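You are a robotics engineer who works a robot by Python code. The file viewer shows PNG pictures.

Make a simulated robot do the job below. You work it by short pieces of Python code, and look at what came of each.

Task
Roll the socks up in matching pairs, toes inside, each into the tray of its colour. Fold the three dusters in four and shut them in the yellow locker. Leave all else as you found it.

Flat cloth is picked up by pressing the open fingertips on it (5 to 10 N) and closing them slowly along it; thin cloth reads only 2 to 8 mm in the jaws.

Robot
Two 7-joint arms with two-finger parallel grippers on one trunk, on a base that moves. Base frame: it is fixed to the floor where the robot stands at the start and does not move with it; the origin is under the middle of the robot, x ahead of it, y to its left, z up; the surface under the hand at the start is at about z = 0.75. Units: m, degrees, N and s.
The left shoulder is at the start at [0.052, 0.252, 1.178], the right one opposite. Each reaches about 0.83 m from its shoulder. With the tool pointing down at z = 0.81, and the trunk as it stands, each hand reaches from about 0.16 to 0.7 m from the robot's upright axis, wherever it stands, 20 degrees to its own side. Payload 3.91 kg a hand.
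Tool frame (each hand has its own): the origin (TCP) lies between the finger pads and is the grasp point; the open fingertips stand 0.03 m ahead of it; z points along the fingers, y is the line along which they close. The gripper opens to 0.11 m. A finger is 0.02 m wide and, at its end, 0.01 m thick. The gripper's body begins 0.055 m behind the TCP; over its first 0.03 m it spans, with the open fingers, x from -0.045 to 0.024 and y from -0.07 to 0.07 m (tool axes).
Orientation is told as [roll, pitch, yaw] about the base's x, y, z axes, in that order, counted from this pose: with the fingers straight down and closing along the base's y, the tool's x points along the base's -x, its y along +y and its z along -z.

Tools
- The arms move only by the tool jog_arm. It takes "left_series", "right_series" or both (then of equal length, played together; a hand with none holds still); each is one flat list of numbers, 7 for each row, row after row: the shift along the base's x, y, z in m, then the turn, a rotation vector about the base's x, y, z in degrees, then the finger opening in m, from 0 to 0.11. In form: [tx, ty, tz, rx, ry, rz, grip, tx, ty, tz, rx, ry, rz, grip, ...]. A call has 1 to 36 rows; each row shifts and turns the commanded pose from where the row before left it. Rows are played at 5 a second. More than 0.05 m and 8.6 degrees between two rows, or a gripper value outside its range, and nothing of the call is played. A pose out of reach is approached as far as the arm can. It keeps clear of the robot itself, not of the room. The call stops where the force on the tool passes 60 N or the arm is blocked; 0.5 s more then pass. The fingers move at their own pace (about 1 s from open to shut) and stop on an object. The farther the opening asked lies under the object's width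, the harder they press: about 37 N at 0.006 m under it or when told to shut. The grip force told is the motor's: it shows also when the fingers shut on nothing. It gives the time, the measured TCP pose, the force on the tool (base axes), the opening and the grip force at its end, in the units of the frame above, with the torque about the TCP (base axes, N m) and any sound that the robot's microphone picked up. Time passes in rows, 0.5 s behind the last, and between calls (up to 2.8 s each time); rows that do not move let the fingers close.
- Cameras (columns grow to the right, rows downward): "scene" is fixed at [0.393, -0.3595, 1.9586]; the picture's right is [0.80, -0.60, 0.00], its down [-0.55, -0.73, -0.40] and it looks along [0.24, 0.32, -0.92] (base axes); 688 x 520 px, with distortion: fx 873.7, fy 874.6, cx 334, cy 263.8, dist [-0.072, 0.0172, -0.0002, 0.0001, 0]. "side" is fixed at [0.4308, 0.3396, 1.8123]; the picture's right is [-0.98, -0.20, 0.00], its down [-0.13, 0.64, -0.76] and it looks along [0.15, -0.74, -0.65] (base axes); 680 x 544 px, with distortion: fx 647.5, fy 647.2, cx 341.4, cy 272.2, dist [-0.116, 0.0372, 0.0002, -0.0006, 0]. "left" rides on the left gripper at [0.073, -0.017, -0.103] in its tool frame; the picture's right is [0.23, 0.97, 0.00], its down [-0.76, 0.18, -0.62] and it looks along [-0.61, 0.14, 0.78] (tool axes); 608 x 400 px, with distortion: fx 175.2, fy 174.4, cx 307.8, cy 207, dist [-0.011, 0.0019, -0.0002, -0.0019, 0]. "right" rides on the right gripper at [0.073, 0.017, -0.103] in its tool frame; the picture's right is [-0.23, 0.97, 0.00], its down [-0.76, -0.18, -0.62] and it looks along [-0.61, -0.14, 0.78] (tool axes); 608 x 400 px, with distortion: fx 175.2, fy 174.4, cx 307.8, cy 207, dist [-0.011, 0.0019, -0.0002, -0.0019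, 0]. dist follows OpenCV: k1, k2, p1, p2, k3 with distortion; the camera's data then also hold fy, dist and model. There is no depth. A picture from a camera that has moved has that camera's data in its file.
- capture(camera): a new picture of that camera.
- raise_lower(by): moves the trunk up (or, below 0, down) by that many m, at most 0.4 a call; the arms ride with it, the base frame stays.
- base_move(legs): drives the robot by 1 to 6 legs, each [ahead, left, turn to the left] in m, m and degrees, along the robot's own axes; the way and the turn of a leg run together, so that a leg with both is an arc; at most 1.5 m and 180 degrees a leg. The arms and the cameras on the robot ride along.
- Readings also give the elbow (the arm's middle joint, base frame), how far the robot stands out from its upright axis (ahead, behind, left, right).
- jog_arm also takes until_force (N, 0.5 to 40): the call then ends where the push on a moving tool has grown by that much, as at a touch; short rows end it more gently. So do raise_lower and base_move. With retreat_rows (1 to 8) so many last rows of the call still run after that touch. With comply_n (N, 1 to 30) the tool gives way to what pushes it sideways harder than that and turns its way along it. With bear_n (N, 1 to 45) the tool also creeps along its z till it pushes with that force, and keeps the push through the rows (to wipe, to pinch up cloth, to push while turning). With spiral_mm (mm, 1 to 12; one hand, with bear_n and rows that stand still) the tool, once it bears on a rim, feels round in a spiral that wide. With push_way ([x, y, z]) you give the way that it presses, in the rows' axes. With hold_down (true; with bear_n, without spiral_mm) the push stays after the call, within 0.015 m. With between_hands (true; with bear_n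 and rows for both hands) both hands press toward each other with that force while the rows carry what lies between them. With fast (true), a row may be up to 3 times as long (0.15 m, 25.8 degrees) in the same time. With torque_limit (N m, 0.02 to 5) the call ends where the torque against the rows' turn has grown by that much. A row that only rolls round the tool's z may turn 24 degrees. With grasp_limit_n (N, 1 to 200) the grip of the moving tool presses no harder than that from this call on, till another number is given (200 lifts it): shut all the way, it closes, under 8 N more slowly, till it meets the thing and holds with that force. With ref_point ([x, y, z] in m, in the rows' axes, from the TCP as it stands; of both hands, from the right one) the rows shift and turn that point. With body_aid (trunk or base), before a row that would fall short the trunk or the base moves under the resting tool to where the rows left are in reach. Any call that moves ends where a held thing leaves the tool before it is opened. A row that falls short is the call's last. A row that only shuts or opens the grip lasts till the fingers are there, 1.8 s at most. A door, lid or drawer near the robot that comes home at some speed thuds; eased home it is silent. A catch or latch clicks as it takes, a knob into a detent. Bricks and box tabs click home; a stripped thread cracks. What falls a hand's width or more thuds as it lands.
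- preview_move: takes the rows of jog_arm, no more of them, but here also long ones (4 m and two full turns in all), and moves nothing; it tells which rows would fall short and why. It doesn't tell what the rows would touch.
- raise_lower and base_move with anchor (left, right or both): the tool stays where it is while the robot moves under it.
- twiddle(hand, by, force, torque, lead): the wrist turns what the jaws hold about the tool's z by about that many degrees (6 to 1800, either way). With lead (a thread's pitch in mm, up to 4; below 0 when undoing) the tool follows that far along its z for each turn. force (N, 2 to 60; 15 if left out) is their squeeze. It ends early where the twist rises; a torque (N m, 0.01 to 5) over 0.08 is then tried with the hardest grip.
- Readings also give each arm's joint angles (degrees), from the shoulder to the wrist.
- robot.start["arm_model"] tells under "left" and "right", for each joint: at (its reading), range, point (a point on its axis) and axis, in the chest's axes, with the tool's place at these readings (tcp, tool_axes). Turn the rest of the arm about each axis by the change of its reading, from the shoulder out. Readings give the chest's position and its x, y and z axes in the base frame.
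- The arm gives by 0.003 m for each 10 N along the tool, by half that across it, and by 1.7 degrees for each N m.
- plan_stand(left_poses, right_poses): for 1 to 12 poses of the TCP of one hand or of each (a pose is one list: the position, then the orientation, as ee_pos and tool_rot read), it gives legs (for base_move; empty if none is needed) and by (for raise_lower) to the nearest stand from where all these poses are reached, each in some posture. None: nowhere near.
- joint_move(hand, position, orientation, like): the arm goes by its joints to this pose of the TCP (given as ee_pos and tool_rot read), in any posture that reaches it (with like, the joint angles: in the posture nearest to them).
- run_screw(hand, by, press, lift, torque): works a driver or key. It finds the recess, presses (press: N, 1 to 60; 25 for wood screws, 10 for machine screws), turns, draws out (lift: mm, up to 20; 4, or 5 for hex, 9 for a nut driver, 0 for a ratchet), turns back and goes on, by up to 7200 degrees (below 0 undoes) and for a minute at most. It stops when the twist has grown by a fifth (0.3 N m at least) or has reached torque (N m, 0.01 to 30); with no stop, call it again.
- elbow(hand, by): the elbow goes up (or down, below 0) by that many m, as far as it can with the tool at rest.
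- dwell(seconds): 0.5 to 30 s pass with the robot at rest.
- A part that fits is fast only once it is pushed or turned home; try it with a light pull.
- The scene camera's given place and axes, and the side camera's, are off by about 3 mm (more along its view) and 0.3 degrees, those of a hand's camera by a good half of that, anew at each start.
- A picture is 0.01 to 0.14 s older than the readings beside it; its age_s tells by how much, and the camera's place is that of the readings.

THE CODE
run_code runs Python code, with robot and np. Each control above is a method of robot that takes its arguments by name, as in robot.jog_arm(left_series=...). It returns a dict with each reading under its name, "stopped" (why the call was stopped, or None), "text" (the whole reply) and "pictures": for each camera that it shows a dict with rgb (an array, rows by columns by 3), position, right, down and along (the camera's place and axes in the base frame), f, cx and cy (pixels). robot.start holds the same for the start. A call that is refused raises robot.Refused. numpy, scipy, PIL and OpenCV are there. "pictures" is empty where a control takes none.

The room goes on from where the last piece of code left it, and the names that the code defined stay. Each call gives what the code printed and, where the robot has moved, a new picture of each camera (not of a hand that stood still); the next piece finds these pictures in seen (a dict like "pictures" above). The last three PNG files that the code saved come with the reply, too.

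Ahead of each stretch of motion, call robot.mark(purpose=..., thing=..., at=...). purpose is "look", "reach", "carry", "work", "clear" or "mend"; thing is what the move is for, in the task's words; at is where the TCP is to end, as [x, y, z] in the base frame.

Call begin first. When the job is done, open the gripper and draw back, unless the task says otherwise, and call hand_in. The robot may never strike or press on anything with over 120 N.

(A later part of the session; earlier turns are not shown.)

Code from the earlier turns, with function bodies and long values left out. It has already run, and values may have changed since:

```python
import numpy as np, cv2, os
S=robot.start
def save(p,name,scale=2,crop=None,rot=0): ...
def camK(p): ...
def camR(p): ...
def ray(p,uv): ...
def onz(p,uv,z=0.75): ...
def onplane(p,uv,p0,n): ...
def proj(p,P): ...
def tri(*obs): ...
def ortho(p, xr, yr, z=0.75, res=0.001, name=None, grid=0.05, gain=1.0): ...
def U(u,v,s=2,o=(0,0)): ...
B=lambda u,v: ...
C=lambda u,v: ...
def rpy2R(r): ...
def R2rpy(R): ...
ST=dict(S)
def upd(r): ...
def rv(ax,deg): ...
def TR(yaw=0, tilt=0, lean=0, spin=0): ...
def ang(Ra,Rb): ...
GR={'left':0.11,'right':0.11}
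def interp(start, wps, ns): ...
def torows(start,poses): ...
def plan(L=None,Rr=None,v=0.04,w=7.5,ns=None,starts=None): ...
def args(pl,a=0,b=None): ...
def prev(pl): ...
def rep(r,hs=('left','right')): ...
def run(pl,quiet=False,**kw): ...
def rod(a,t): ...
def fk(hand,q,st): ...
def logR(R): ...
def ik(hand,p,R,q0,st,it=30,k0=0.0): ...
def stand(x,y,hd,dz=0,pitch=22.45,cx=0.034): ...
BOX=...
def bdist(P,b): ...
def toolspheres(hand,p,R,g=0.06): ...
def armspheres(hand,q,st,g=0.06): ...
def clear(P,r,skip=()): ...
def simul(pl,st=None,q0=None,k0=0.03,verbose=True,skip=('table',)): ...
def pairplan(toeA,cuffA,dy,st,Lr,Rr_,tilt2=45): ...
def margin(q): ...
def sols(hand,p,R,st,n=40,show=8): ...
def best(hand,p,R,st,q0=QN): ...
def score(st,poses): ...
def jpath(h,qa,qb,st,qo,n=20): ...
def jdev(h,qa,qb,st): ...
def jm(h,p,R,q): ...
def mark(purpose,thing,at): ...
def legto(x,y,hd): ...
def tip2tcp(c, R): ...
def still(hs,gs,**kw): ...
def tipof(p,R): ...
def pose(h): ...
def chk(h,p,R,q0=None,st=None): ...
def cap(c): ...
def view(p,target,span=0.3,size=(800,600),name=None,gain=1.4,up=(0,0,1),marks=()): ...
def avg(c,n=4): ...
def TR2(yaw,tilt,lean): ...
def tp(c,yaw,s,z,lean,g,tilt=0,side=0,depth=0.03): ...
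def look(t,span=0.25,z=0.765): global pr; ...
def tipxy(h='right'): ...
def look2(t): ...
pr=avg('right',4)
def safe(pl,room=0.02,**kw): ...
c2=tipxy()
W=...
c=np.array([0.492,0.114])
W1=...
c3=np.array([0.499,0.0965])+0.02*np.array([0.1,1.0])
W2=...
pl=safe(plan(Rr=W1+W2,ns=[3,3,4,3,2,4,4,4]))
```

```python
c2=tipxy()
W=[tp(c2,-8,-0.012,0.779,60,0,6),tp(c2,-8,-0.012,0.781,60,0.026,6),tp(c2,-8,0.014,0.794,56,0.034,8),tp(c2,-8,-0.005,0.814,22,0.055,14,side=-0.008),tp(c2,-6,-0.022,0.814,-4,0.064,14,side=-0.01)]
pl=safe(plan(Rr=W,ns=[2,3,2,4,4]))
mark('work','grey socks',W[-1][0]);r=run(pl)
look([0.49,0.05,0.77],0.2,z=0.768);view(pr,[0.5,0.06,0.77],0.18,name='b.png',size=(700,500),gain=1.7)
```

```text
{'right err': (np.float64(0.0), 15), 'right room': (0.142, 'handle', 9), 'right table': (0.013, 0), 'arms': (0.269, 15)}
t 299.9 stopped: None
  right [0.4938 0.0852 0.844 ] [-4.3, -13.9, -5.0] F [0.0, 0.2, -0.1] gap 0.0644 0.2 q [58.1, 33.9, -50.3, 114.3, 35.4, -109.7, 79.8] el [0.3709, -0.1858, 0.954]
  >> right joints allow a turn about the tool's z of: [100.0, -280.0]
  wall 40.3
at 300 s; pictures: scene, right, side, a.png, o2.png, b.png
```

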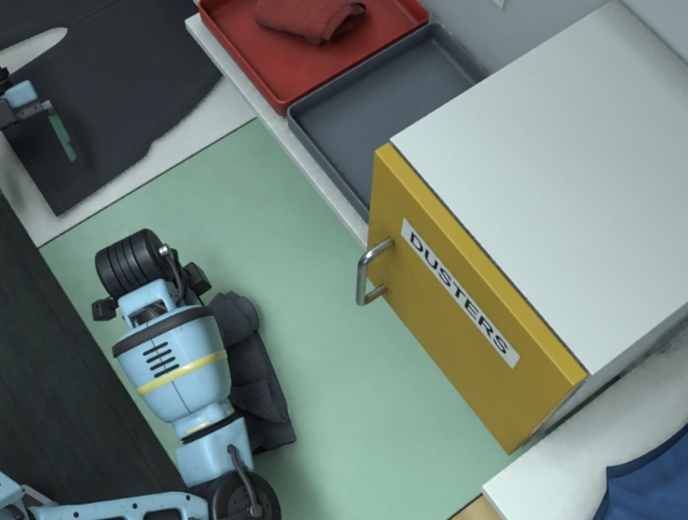

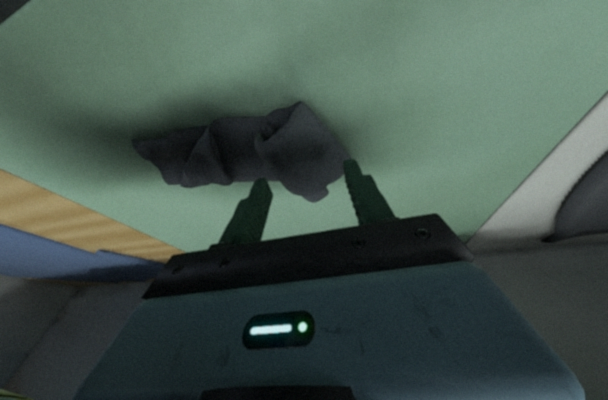

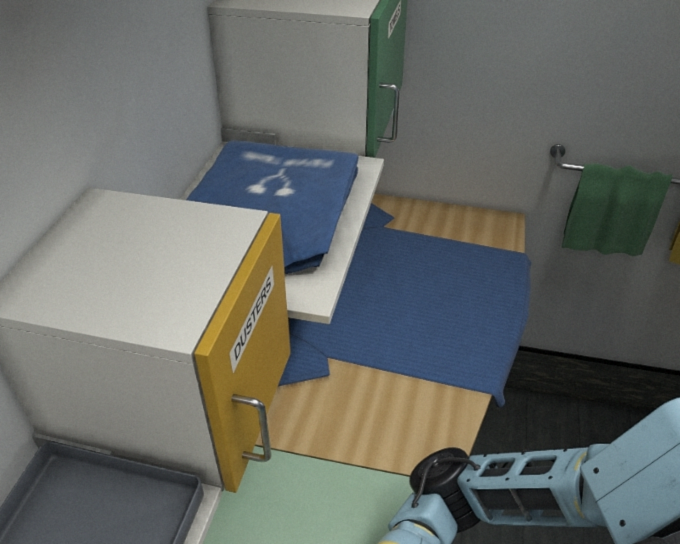

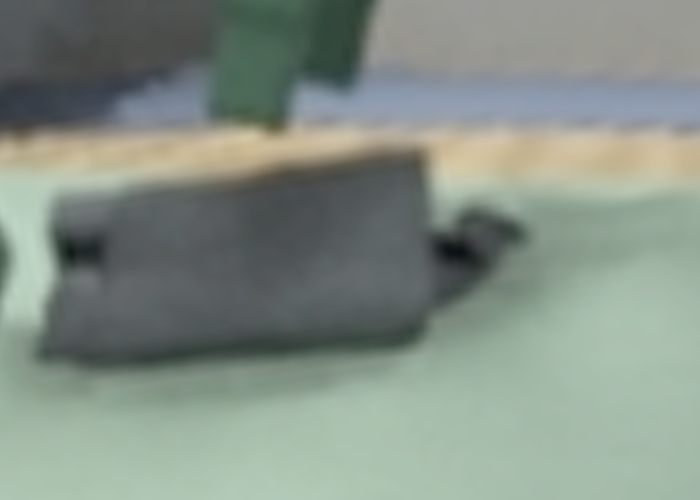

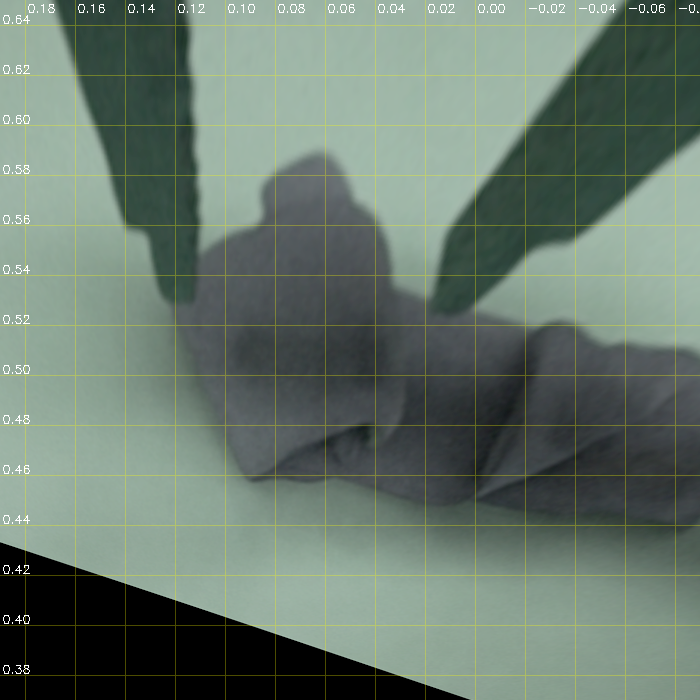

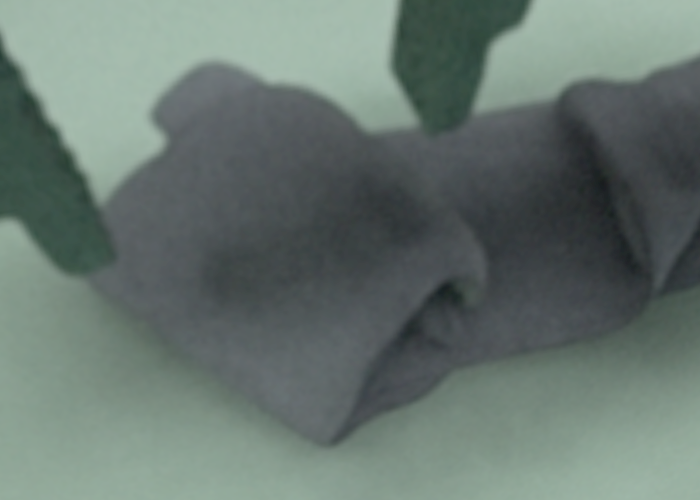

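```python
c=np.array([0.501,0.108])
W1=[tp(c,10,0.028,0.803,-20,0.076,14),tp(c,10,0.031,0.770,-20,0.076,14),tp(c,10,0.033,0.7645,-20,0.02,14),tp(c,10,0.033,0.7645,-20,0.0,14)]
c3=np.array([0.507,0.0755])+0.03*np.array([0.1,1.0])
W2=[tp(c3,6,0.0,0.781,-10,0,14),tp(c3,0,0.012,0.797,15,0,12),tp(c3,-7,0.032,0.80,38,0,10),tp(c3+0.055*np.array([-0.15,-0.99]),-14,0,0.785,62,0,6)]
pl=safe(plan(Rr=W1+W2,ns=[3,3,4,3,2,4,4,4]))
mark('work','grey socks',W2[-1][0]);r=run(pl)
look2([0.5,0.05,0.775])
```

```text
{'right err': (np.float64(0.0), 26), 'right room': (0.13, 'handle', 18), 'right table': (0.016, 26), 'arms': (0.234, 14)}
t 307.0 stopped: None
  right [0.4925 0.0258 0.7979] [62.0, -3.0, -19.5] F [2.3, 0.6, 1.7] gap 0.0098 31.9 q [25.4, 65.0, -41.7, 110.6, 104.0, -10.1, 28.9] el [0.272, -0.3588, 1.021]
  >> right joints allow a turn about the tool's z of: [190.0, -200.0]
  wall 146.1
at 307 s; pictures: scene, right, side, a.png, b.png
```

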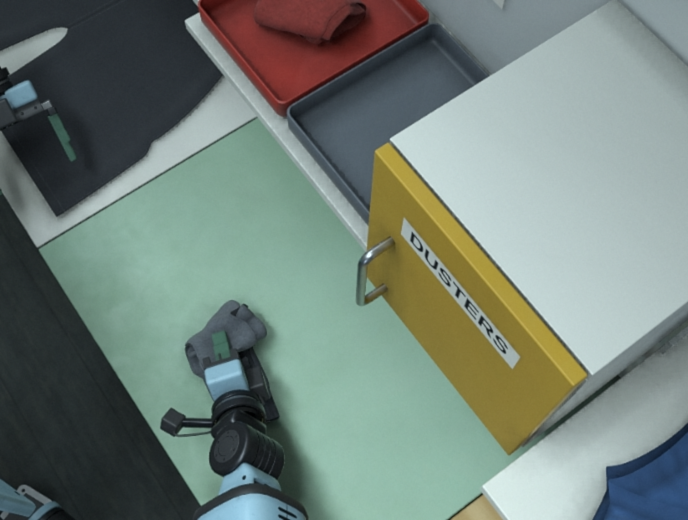

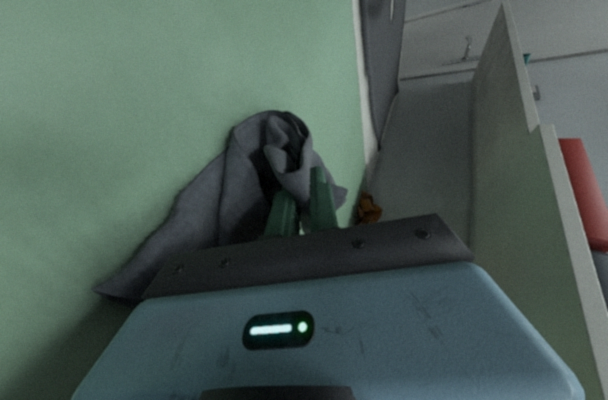

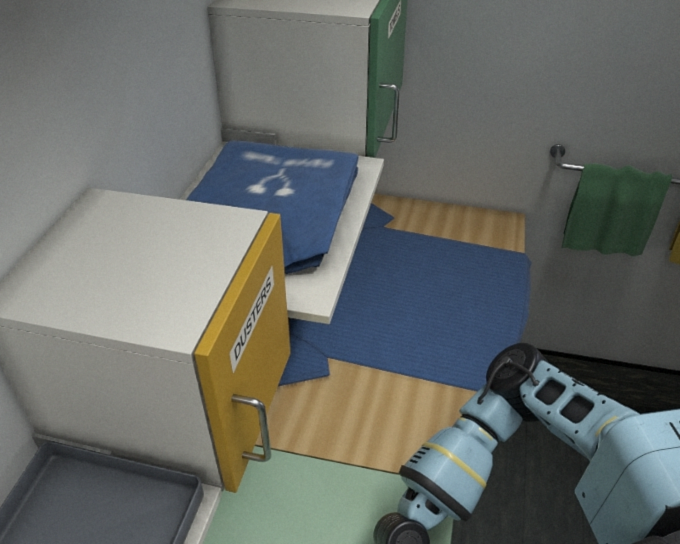

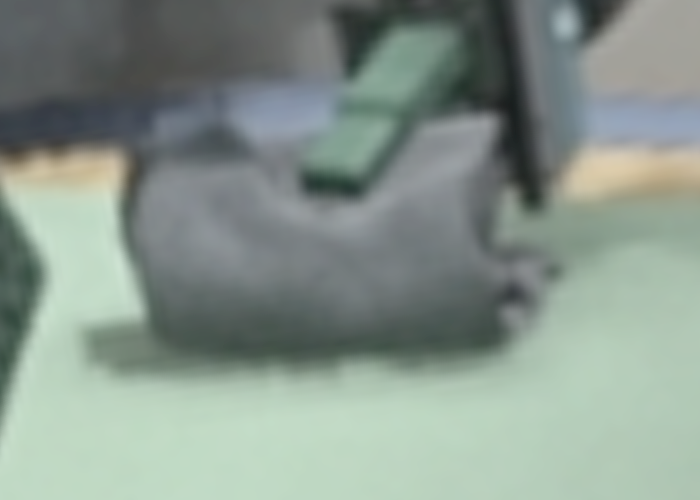

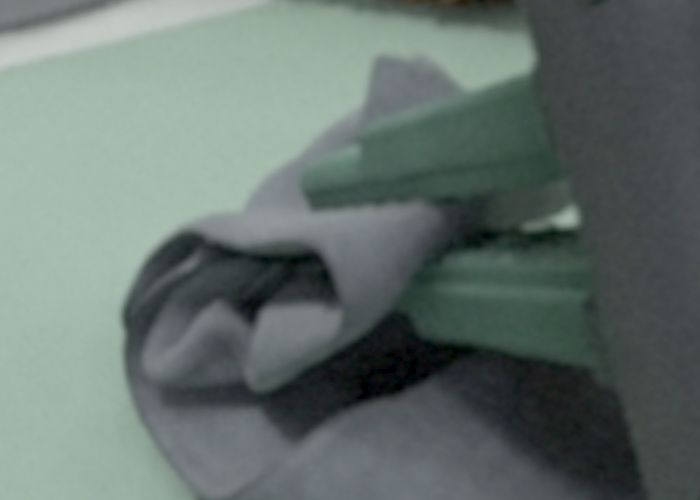

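```python
c2=tipxy()
W=[tp(c2,-10,-0.002,0.781,59,0,4,side=-0.012),tp(c2,-10,-0.002,0.783,59,0.028,4,side=-0.012),tp(c2,-8,0.024,0.797,54,0.038,6,side=-0.012),tp(c2,-8,0.002,0.82,22,0.06,14,side=-0.018),tp(c2,-8,-0.018,0.82,-4,0.072,14,side=-0.02)]
pl=safe(plan(Rr=W,ns=[2,3,2,4,4]))
mark('work','grey socks',W[-1][0]);r=run(pl)
look([0.48,0.04,0.77],0.2,z=0.772);view(pr,[0.49,0.04,0.775],0.18,name='b.png',size=(700,500),gain=1.7)
```

```text
{'right err': (np.float64(0.0), 14), 'right room': (0.151, 'handle', 8), 'right table': (0.017, 0), 'arms': (0.281, 14)}
t 315.6 stopped: None
  right [0.4775 0.0753 0.8496] [-4.3, -13.6, -6.9] F [0.4, -0.1, -0.1] gap 0.072 0.1 q [64.1, 39.6, -59.2, 118.5, 42.5, -106.9, 89.7] el [0.388, -0.2069, 0.984]
  >> right joints allow a turn about the tool's z of: [90.0, -290.0]
  wall 107.1
at 316 s; pictures: scene, right, side, a.png, o2.png, b.png
```

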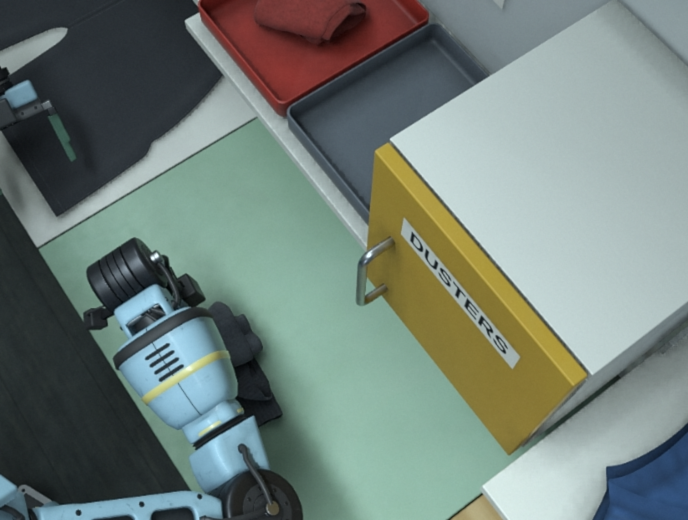

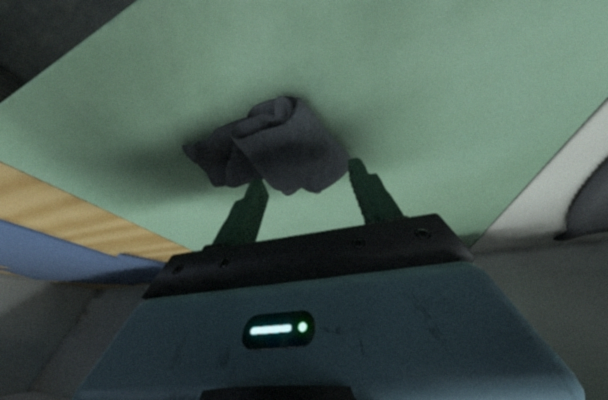

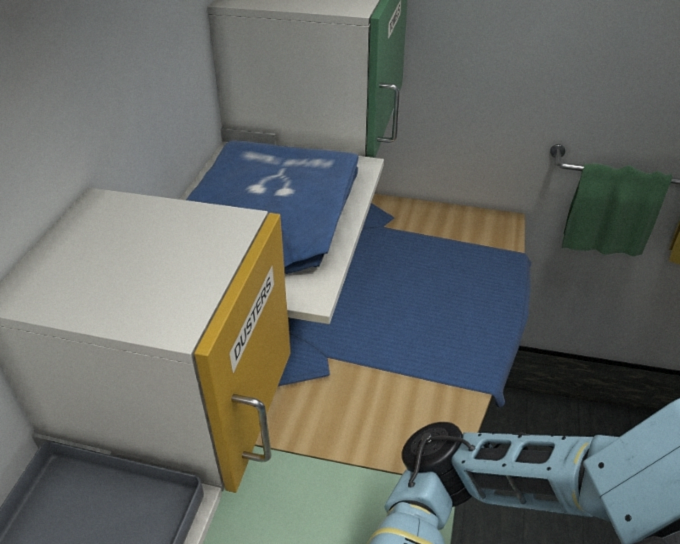

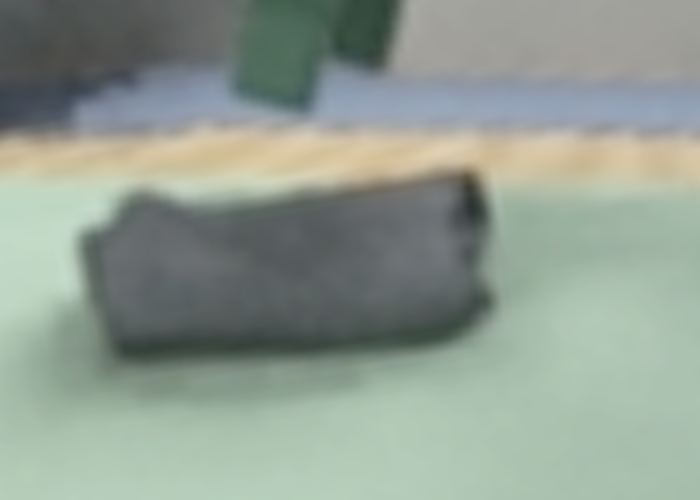

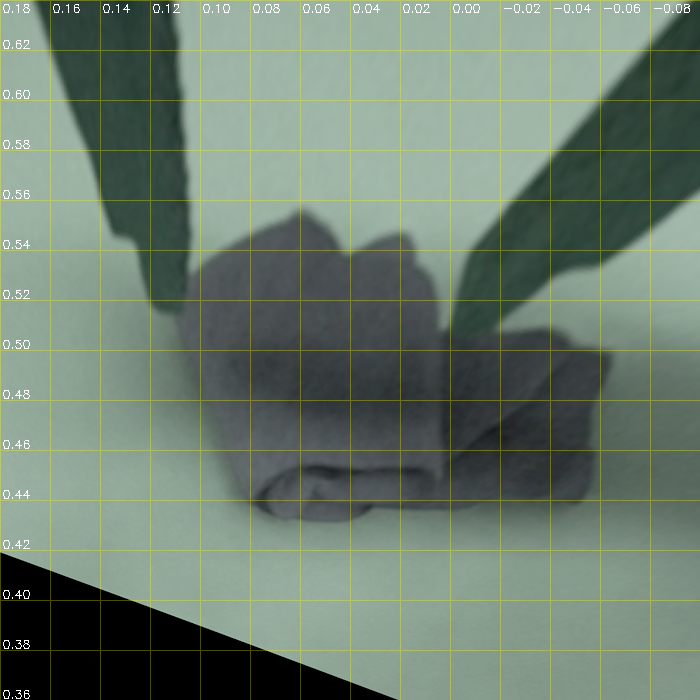

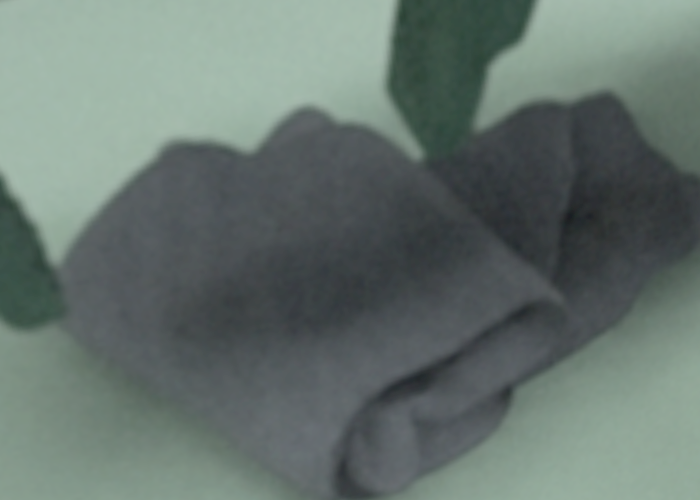

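```python
c=np.array([0.488,0.098])
W1=[tp(c,5,0.038,0.815,-16,0.094,14),tp(c,5,0.041,0.769,-16,0.094,14),tp(c,5,0.043,0.766,-16,0.02,14),tp(c,5,0.043,0.766,-16,0.0,14)]
cT=np.array([0.838,0.045]);yT=-92
W2=[tp([0.5,0.07],-5,0,0.86,5,0,22),tp([0.54,0.08],-40,0,0.95,40,0,22),tp([0.58,0.08],-80,0,1.10,66,0,8),tp([0.66,0.06],yT,0,1.225,70,0,0),tp(cT,yT,0.10,1.215,60,0,0)]
W3=[tp(cT,yT,0.085,1.175,58,0),tp(cT,yT,0.03,1.12,55,0),tp(cT,yT,0.0,1.094,53,0)]
pl=plan(Rr=W1+W2+W3,ns=[2,3,4,3,4,6,6,4,3,2,3,3]);simul(pl);simul(pl,k0=0,verbose=False)
```

```text
2 right [  73.   39.  -72.  115.   43. -109.   80.] el [ 0.41 -0.19  1.01]
5 right [  72.   39.  -77.  111.   41. -102.   81.] el [ 0.41 -0.19  1.  ]
9 right [  73.   40.  -80.  111.   41. -100.   82.] el [ 0.41 -0.2   1.01]
12 right [  74.   40.  -81.  111.   42. -100.   83.] el [ 0.41 -0.2   1.01]
16 right [ 75.  50. -70. 128.  43. -94.  97.] el [ 0.4  -0.25  1.04]
22 right [ 66.  52. -54. 137.  26. -92. 134.] el [ 0.38 -0.27  1.03]
28 right [  70.   33.  -41.  137.   -0. -114.  143.] el [ 0.41 -0.17  1.  ]
32 right [  85.   28.  -30.  120.    3. -112.  132.] el [ 0.45 -0.13  1.06]
35 right [  89.   25.  -24.  100.    8. -105.  125.] el [ 0.46 -0.11  1.08]
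37 right [  85.   24.  -23.   98.    7. -101.  124.] el [ 0.45 -0.11  1.06]
40 right [ 83.  22. -21.  84.   6. -90. 122.] el [ 0.45 -0.1   1.05]
43 right [ 84.  20. -19.  75.   4. -84. 119.] el [ 0.45 -0.09  1.05]
{'right err': (np.float64(0.024), 30), 'right room': (0.01, 'rimF', 42), 'right table': (0.076, 7), 'arms': (0.267, 5)}
{'right err': (np.float64(0.021), 29), 'right room': (0.01, 'rimF', 42), 'right table': (0.076, 7), 'arms': (0.267, 5)}
at 316 s; pictures: none, as the robot has not moved
```

```python
cT=np.array([0.845,0.045])
W2=[tp([0.5,0.07],-5,0,0.86,5,0,22),tp([0.55,0.08],-40,0,0.95,44,0,22),tp([0.595,0.08],-80,0,1.10,76,0,8),tp([0.67,0.06],yT,0,1.225,78,0,0),tp(cT,yT,0.10,1.215,62,0,0)]
W3=[tp(cT,yT,0.085,1.175,58,0),tp(cT,yT,0.028,1.122,52,0),tp(cT,yT,0.0,1.094,51,0)]
safe(plan(Rr=W1+W2+W3,ns=[2,3,4,3,4,6,6,4,3,2,3,3]),room=0.012)
mark('reach','grey socks',W1[-1][0]);r=run(plan(Rr=W1,ns=[2,3,4,3]))
pl=safe(plan(Rr=W2,ns=[4,6,6,4,3]))
if ST['right_finger_gap']>0.007:
    mark('carry','grey socks',W3[-1][0]);r=run(pl)
    view(avg('right',3),pose('right')[0]+[0.03,0.0,-0.07],0.32,name='b.png',size=(700,600),gain=1.6)
    view(avg('side',2),pose('right')[0]+[0.03,0.0,-0.07],0.32,name='a.png',size=(700,600),gain=1.3)
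```

```text
{'right err': (np.float64(0.0), 44), 'right room': (0.019, 'rimF', 44), 'right table': (0.076, 7), 'arms': (0.267, 5)}
t 319.4 stopped: None
  right [0.4833 0.0617 0.7944] [-16.3, -13.8, 8.9] F [-0.4, -0.4, 1.8] gap 0.014 30.2 q [70.6, 39.6, -76.5, 111.0, 39.3, -101.6, 80.9] el [0.403, -0.1981, 1.0001]
  >> right joints allow a turn about the tool's z of: [120.0, -280.0]
  wall 49.2
{'right err': (np.float64(0.0), 23), 'right room': (0.058, 'locker', 23), 'right table': (0.108, 0), 'arms': (0.28, 0)}
t 324.7 stopped: None
  right [0.7195 0.049  1.2287] [62.3, 0.1, -91.7] F [0.2, 0.7, 0.0] gap 0.0132 27.5 q [92.4, 32.0, -33.4, 99.6, 15.1, -100.2, 132.8] el [0.4611, -0.1469, 1.0999]
  >> right joints allow a turn about the tool's z of: [90.0, -350.0]
  wall 165.7
at 325 s; pictures: scene, right, side, b.png, a.png
```

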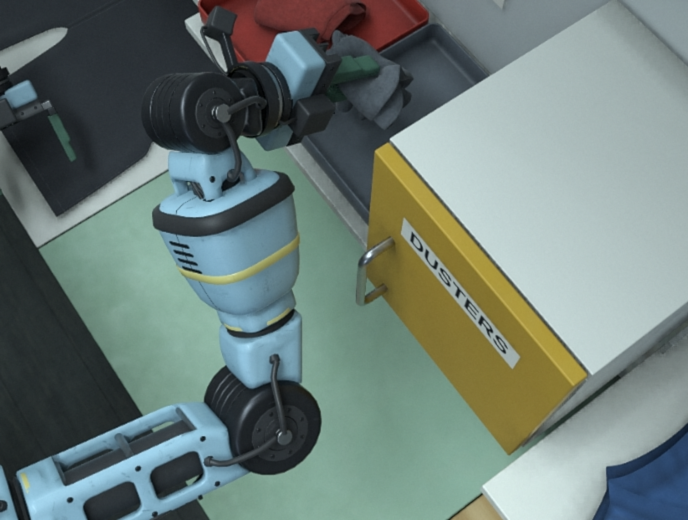

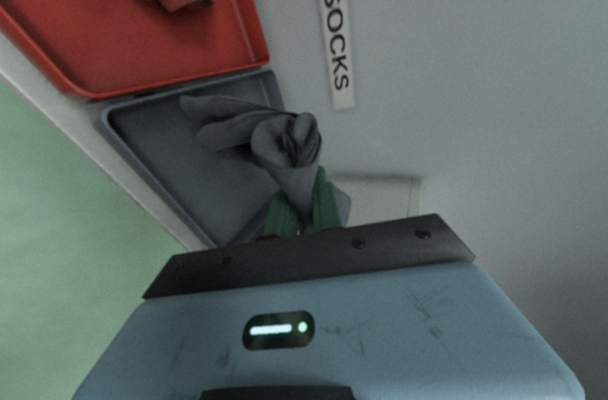

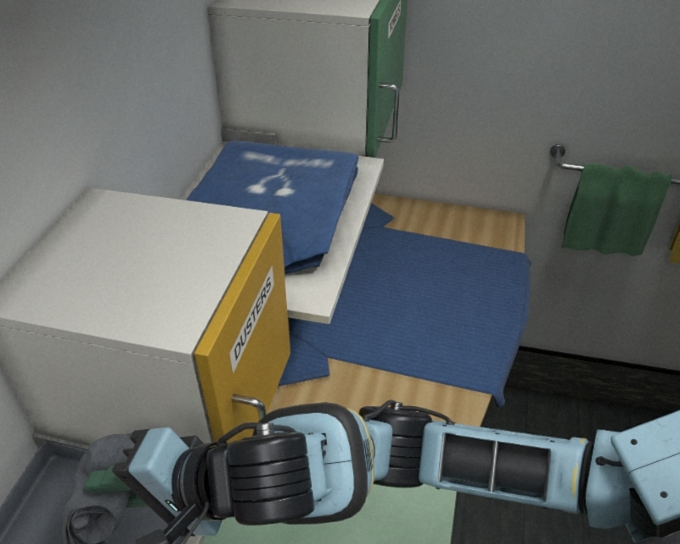

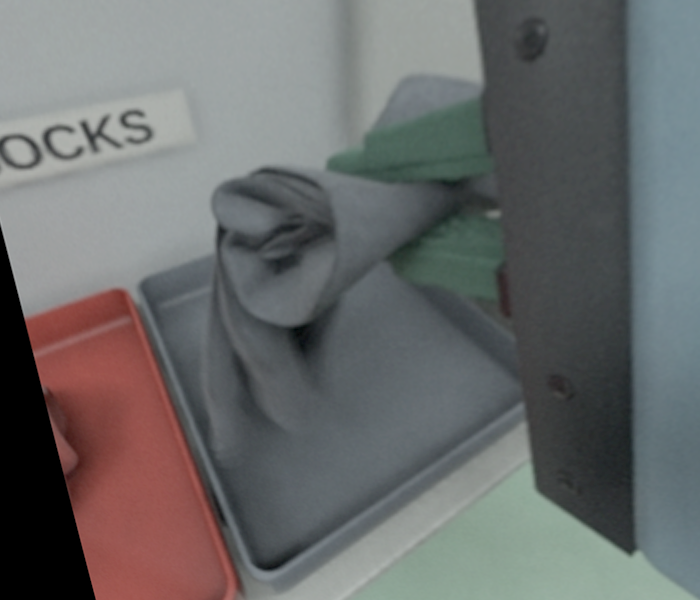

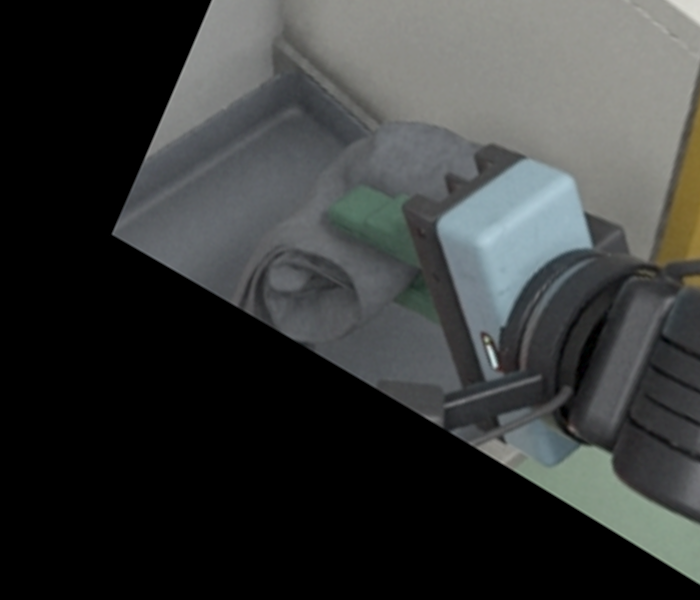

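```python
import inspect
print(S.keys() if hasattr(S,'keys') else S)
print(pose('right'))
```

```text
dict_keys(['stopped', 'text', 'time', 'left_ee_pos', 'left_tool_rot', 'left_contact_force', 'left_ft_torque', 'left_finger_gap', 'left_finger_force', 'left_joint angles', 'left_elbow', 'right_ee_pos', 'right_tool_rot', 'right_contact_force', 'right_ft_torque', 'right_finger_gap', 'right_finger_force', 'right_joint angles', 'right_elbow', 'trunk travel left (down, up)', 'robot x, y, heading', 'stands out', 'chest position', 'chest axes', 'pictures', 'arm_model'])
(array([0.7195, 0.049 , 1.2287]), array([[ 0.0296662 ,  0.46459161,  0.885028  ],
       [ 0.99955834, -0.01533474, -0.02545536],
       [ 0.00174533,  0.88539228, -0.46484134]]))
at 325 s; pictures: none, as the robot has not moved
```

```python
cT=np.array([0.845,0.038]); yT=-92
W3=[tp(cT,yT,0.085,1.175,58,0),tp(cT,yT,0.028,1.122,52,0),tp(cT,yT,0.0,1.094,51,0)]
pl=plan(Rr=W3,ns=[2,3,3]); simul(pl)
mark('carry','grey socks into the grey tray',W3[-1][0])
run(pl)
```

```text
1 right [ 89.  31. -31.  97.  15. -99. 131.] el [ 0.46 -0.15  1.08]
4 right [ 89.  27. -29.  80.  15. -90. 126.] el [ 0.46 -0.12  1.08]
7 right [ 88.  24. -27.  71.  13. -83. 123.] el [ 0.46 -0.11  1.07]
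{'right err': (np.float64(0.0), 7), 'right room': (0.015, 'locker', 7), 'right table': (0.262, 7), 'arms': (0.477, 7)}
t 327.3 stopped: None
  right [0.821  0.0387 1.1127] [50.7, 0.0, -92.0] F [-0.1, 0.7, 0.2] gap 0.0132 27.4 q [90.1, 27.4, -33.3, 71.3, 17.3, -82.5, 126.8] el [0.4602, -0.1222, 1.086]
  >> right joints allow a turn about the tool's z of: [90.0, -330.0]
  wall 169.7
at 327 s; pictures: scene, right, side
```

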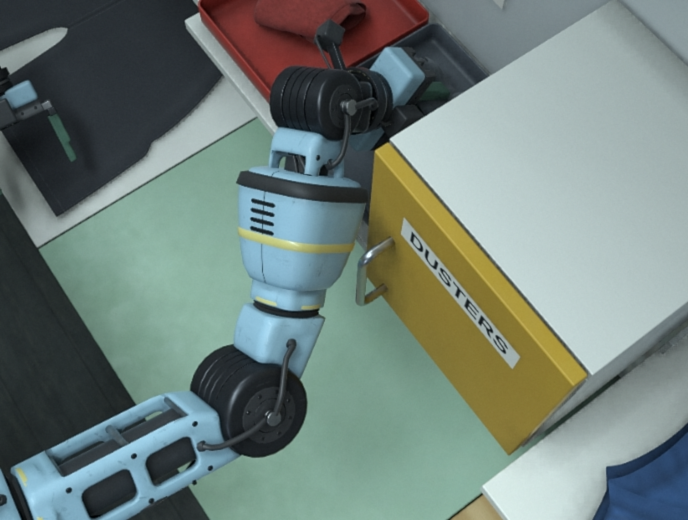

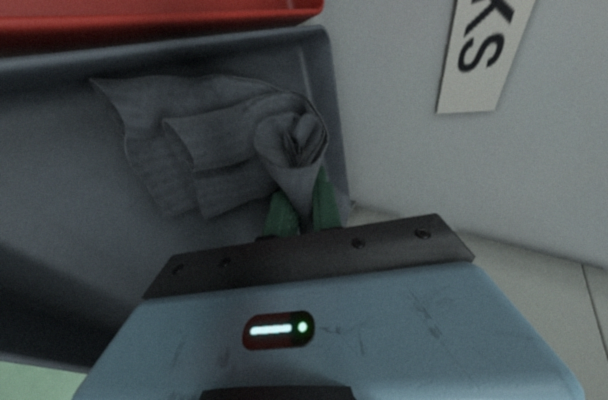

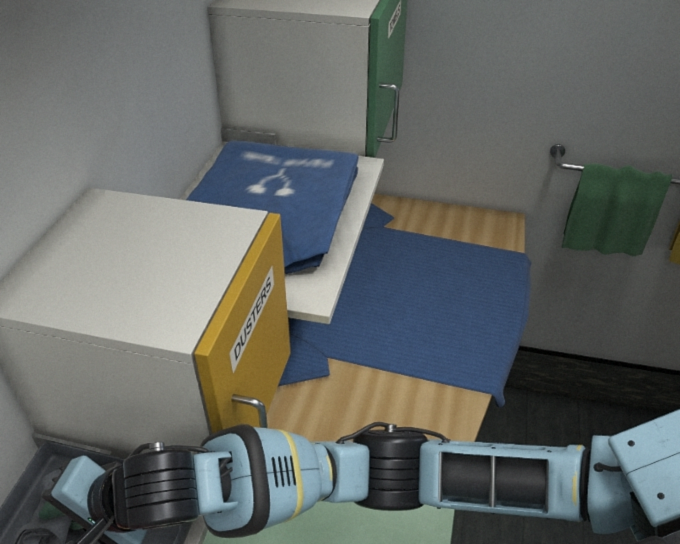

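```python
print(pose('right'), GR, ST['time'])
pr=avg('right',3)
view(pr,[0.82,0.07,1.07],0.25,size=(900,650),name='a.png',gain=2.2)
ortho(pr,(0.70,0.93),(-0.07,0.16),z=1.06,name='o2.png',res=0.0003,gain=2.2,grid=0.02)
```

```text
(array([0.821 , 0.0387, 1.1127]), array([[ 3.48994967e-02,  6.32995034e-01,  7.73368807e-01],
       [ 9.99390827e-01, -2.21046737e-02, -2.70066338e-02],
       [ 5.55111512e-17,  7.73840210e-01, -6.33380873e-01]])) {'left': 0.11, 'right': 0.0} 327.3
at 330 s; pictures: a.png, o2.png
```

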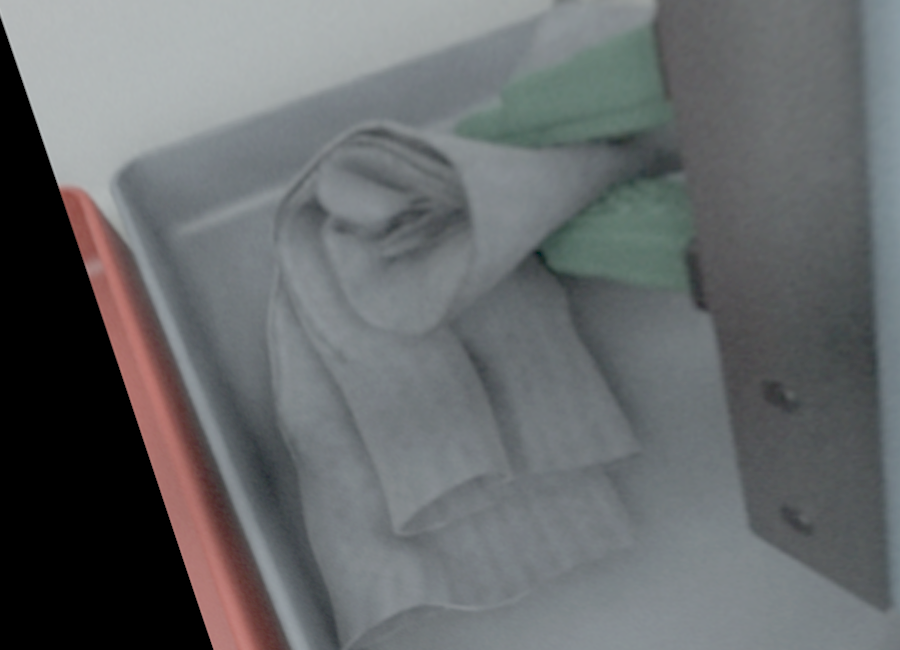

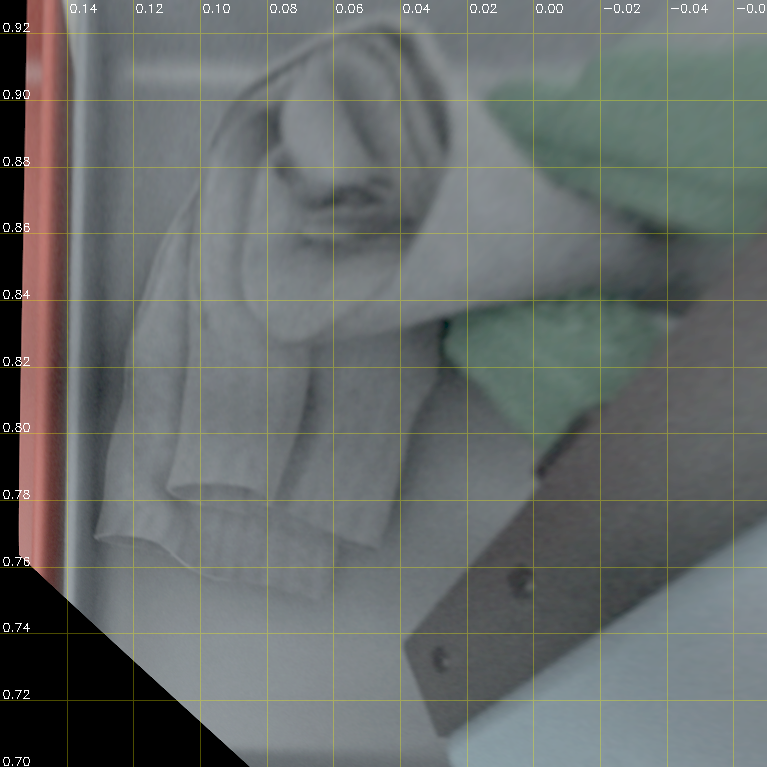

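```python
W4=[tp(cT,yT,0.022,1.089,57,0),tp(cT,yT,0.024,1.090,57,0.034),tp(cT,yT,0.058,1.115,57,0.04),tp(cT,yT,0.11,1.16,58,0.05)]
pl=plan(Rr=W4,ns=[2,3,2,2]); simul(pl)
print(pl['rows']['right'].round(3))
```

```text
1 right [ 83.  29. -31.  83.  12. -82. 131.] el [ 0.45 -0.14  1.05]
4 right [ 81.  27. -28.  84.   9. -83. 128.] el [ 0.44 -0.13  1.04]
6 right [ 80.  27. -25.  92.   8. -91. 127.] el [ 0.44 -0.13  1.04]
8 right [  81.   26.  -23.  103.    8. -103.  126.] el [ 0.44 -0.13  1.04]
{'right err': (np.float64(0.0), 8), 'right room': (-0.009, 'rimF', 1), 'right table': (0.228, 6), 'arms': (0.463, 3)}
[[-1.500e-02  1.000e-03 -5.000e-03 -1.100e-01 -3.148e+00  0.000e+00
   0.000e+00]
 [-8.000e-03  0.000e+00 -2.000e-03 -1.100e-01 -3.148e+00  0.000e+00
   0.000e+00]
 [-1.000e-03  0.000e+00  0.000e+00 -0.000e+00 -0.000e+00  0.000e+00
   1.100e-02]
 [-0.000e+00  0.000e+00  0.000e+00  0.000e+00  0.000e+00  0.000e+00
   2.300e-02]
 [-1.000e-03  0.000e+00  1.000e-03  0.000e+00  0.000e+00  0.000e+00
   3.400e-02]
 [-1.200e-02  0.000e+00  9.000e-03  0.000e+00  0.000e+00  0.000e+00
   3.700e-02]
 [-2.200e-02  1.000e-03  1.600e-02  0.000e+00  0.000e+00  0.000e+00
   4.000e-02]
 [-2.400e-02  1.000e-03  1.900e-02 -1.700e-02 -5.000e-01  0.000e+00
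   4.500e-02]
 [-2.900e-02  1.000e-03  2.500e-02 -1.700e-02 -5.000e-01 -0.000e+00
   5.000e-02]]
at 330 s; pictures: none, as the robot has not moved
```

```python
for ln,s,z in((51,0.022,1.090),(52,0.02,1.090),(53,0.02,1.091),(51,0.028,1.090)):
    W4=[tp(cT,yT,s,z,ln,0),tp(cT,yT,s,z+0.002,ln,0.034),tp(cT,yT,s+0.03,1.118,ln+1,0.04),tp(cT,yT,0.11,1.165,56,0.05)]
    pl=plan(Rr=W4,ns=[2,3,2,2]); print(ln,s,z); simul(pl,verbose=False)
print(BOX)
```

```text
51 0.022 1.09
{'right err': (np.float64(0.0), 8), 'right room': (0.004, 'rimF', 1), 'right table': (0.245, 7), 'arms': (0.476, 2)}
52 0.02 1.09
{'right err': (np.float64(0.0), 8), 'right room': (0.003, 'rimF', 1), 'right table': (0.243, 7), 'arms': (0.474, 3)}
53 0.02 1.091
{'right err': (np.float64(0.0), 8), 'right room': (0.002, 'rimF', 1), 'right table': (0.241, 7), 'arms': (0.473, 2)}
51 0.028 1.09
{'right err': (np.float64(0.0), 8), 'right room': (0.004, 'rimF', 1), 'right table': (0.243, 7), 'arms': (0.474, 1)}
{'shelf': ([0.675, -0.07, 1.028], [1, 0.36, 1.052]), 'lshelf': ([0.68, 0.36, 1.0], [1, 1.1, 1.15]), 'locker': ([0.648, -0.327, 1.04], [1, -0.068, 1.32]), 'handle': ([0.612, -0.112, 1.075], [0.655, -0.099, 1.206]), 'rshelf': ([0.572, -0.82, 1.108], [1, -0.335, 1.17]), 'wall': ([0.925, -2, 0], [2, 2, 3]), 'table': ([0.35, -1, 0.3], [1, 1, 0.75]), 'rimF': ([0.695, -0.07, 1.05], [0.708, 0.355, 1.09]), 'rimM': ([0.695, 0.14, 1.05], [0.93, 0.16, 1.09]), 'rimL': ([0.695, 0.343, 1.05], [0.93, 0.355, 1.09])}
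at 330 s; pictures: none, as the robot has not moved
```

```python
W4=[tp(cT,yT,0.024,1.091,50,0),tp(cT,yT,0.024,1.093,50,0.034),tp(cT,yT,0.052,1.122,52,0.04),tp(cT,yT,0.11,1.17,56,0.05)]
pl=plan(Rr=W4,ns=[2,3,2,2]); simul(pl,verbose=False)
mark('clear','grey socks',W4[-1][0])
run(pl)
pr=avg('right',3)
view(pr,[0.82,0.07,1.07],0.25,size=(900,650),name='a.png',gain=2.2)
ortho(pr,(0.70,0.93),(-0.07,0.16),z=1.06,name='o2.png',res=0.0003,gain=2.2,grid=0.02)
```

```text
{'right err': (np.float64(0.0), 8), 'right room': (0.007, 'rimF', 1), 'right table': (0.248, 7), 'arms': (0.478, 1)}
t 332.7 stopped: None
  right [0.7104 0.0427 1.1865] [56.1, -0.2, -91.9] F [0.4, 0.5, 0.2] gap 0.0504 0.0 q [87.7, 32.3, -31.5, 101.4, 17.2, -103.3, 133.3] el [0.4538, -0.152, 1.0802]
  >> right joints allow a turn about the tool's z of: [90.0, -340.0]
  wall 97.4
at 333 s; pictures: scene, right, side, a.png, o2.png
```

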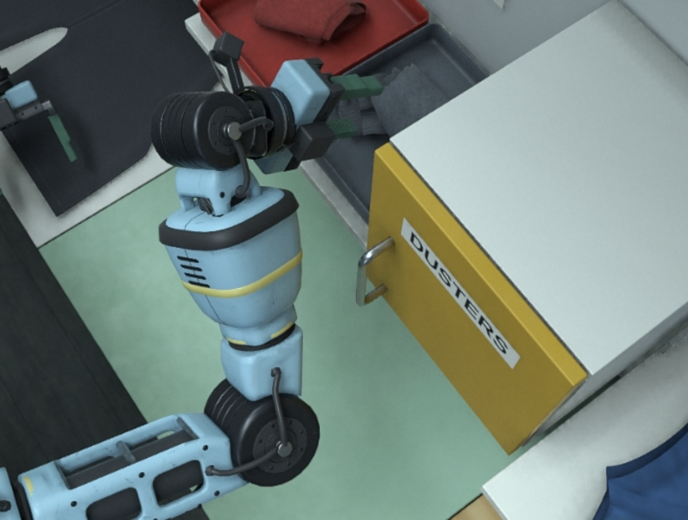

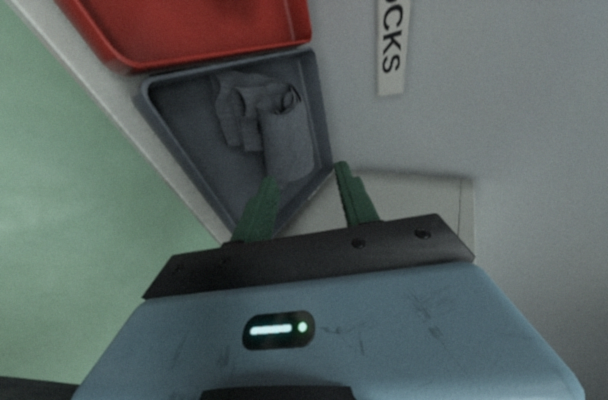

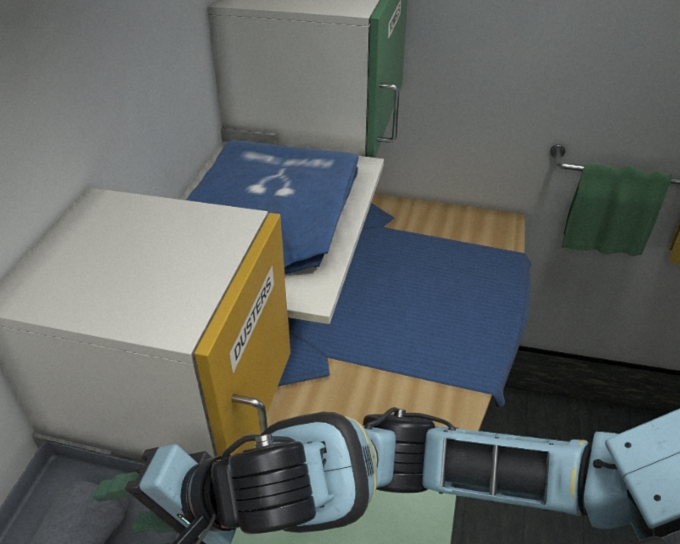

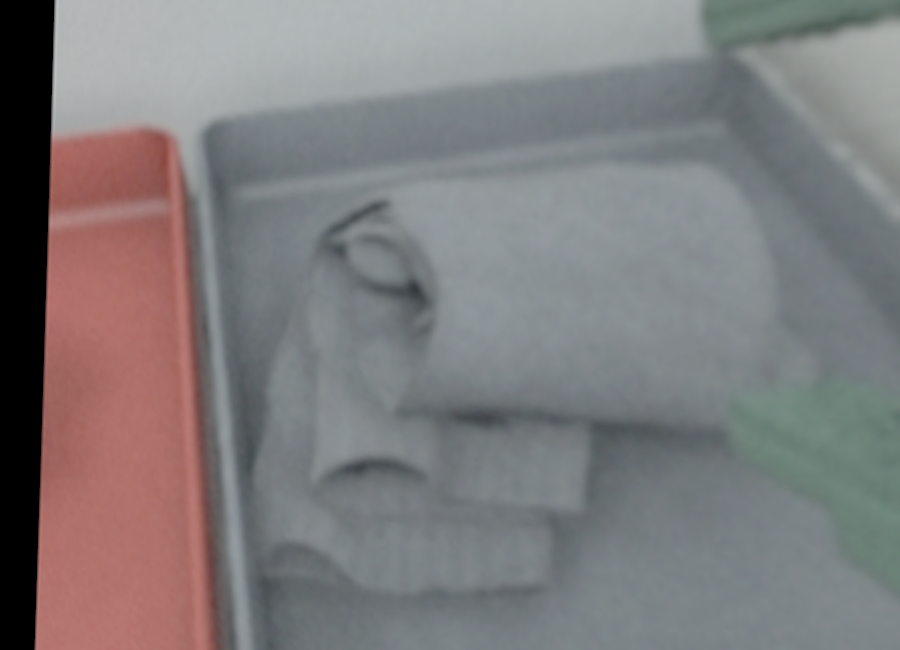

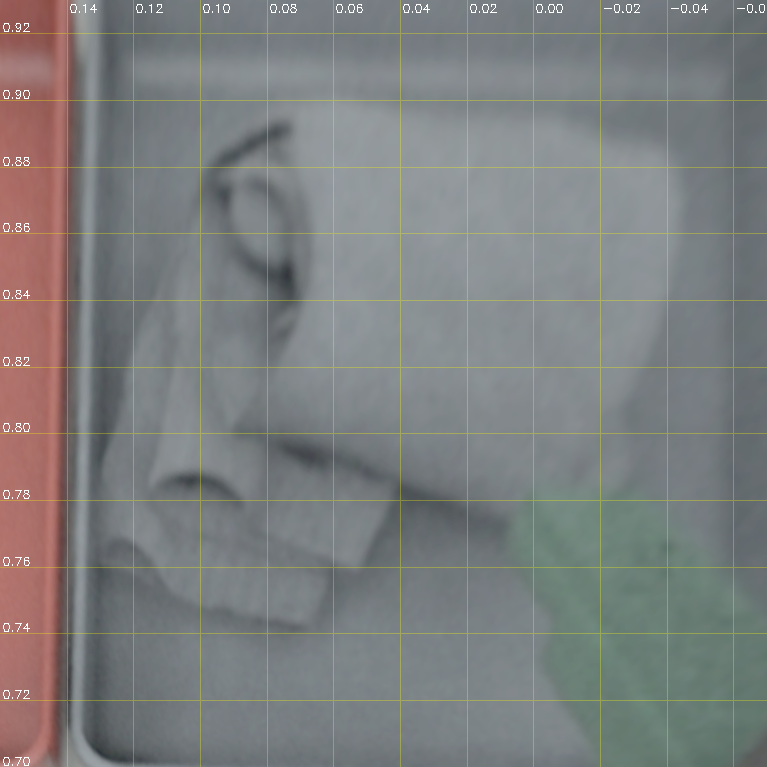

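```python
import glob, time
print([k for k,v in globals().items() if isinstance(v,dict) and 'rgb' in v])
print(sorted(glob.glob('*.png')))
pL=avg('left',3); save(pL,'a.png',2)
view(pL,[0.84,0.1,0.76],0.6,size=(1000,600),name='b.png',gain=2.0)
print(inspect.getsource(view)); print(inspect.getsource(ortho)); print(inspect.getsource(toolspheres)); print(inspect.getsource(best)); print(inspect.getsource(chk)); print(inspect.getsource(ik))
```

```text
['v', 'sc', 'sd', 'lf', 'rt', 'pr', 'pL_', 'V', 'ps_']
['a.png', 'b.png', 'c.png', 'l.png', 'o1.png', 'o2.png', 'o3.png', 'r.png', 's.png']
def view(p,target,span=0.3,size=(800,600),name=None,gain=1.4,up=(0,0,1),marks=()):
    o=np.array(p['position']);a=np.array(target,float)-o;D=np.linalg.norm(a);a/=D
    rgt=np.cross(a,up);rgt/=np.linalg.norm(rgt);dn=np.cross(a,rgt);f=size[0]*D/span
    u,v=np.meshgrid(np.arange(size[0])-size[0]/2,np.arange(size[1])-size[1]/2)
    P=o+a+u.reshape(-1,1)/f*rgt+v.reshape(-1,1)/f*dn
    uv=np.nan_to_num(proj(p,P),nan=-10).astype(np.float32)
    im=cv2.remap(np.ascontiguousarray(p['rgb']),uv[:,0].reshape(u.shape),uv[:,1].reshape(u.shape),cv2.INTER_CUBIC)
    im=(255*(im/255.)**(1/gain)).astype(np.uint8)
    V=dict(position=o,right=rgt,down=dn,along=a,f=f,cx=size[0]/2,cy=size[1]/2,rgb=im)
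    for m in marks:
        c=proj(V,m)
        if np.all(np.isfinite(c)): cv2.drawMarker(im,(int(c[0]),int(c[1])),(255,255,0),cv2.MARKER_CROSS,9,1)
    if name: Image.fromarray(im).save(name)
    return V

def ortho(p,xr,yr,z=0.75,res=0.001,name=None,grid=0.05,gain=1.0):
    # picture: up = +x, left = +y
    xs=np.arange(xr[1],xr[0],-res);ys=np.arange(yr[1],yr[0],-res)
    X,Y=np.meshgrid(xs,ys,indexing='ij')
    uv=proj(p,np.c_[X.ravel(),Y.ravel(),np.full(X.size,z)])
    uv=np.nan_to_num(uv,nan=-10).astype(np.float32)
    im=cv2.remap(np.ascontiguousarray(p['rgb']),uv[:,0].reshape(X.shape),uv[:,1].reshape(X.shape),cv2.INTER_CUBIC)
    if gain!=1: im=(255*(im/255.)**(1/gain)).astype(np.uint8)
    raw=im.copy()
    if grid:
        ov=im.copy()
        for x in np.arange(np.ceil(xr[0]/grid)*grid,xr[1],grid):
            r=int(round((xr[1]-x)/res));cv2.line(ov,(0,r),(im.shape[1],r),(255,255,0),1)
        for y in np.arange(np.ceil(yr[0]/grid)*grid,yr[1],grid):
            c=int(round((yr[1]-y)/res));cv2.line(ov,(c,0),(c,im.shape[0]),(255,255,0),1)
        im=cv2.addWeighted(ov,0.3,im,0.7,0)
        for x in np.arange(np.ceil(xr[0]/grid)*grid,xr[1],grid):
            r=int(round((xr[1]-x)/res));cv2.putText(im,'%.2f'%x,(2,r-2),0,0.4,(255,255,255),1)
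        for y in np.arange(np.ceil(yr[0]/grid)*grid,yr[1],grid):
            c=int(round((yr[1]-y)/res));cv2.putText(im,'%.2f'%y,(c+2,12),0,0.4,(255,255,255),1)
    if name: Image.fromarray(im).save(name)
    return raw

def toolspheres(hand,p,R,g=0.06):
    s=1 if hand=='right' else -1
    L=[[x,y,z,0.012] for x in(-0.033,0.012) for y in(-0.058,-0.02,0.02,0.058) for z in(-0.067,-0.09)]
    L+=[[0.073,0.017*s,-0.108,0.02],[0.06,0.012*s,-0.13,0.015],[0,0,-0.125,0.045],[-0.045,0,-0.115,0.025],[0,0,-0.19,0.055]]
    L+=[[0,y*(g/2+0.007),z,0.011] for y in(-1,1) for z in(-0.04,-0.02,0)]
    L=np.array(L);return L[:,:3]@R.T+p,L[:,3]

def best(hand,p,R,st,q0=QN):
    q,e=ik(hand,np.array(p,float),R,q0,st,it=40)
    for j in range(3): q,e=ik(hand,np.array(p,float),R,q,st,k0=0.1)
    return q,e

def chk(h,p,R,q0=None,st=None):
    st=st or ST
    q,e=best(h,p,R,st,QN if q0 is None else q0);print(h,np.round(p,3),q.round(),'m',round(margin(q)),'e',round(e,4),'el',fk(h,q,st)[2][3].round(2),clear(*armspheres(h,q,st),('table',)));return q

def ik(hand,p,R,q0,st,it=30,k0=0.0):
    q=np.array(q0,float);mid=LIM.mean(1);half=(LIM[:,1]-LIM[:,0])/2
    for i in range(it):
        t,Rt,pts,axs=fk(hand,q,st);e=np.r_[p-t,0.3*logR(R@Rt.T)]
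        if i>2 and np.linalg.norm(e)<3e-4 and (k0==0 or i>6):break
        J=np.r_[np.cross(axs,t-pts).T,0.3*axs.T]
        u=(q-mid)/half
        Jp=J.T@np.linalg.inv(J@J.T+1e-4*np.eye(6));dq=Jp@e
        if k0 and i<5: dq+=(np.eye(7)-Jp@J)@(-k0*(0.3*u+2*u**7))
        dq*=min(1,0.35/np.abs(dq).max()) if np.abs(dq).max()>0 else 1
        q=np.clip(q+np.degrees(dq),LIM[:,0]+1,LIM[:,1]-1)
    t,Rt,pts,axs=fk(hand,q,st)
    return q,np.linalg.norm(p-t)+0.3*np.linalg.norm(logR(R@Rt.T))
at 333 s; pictures: a.png, b.png
```

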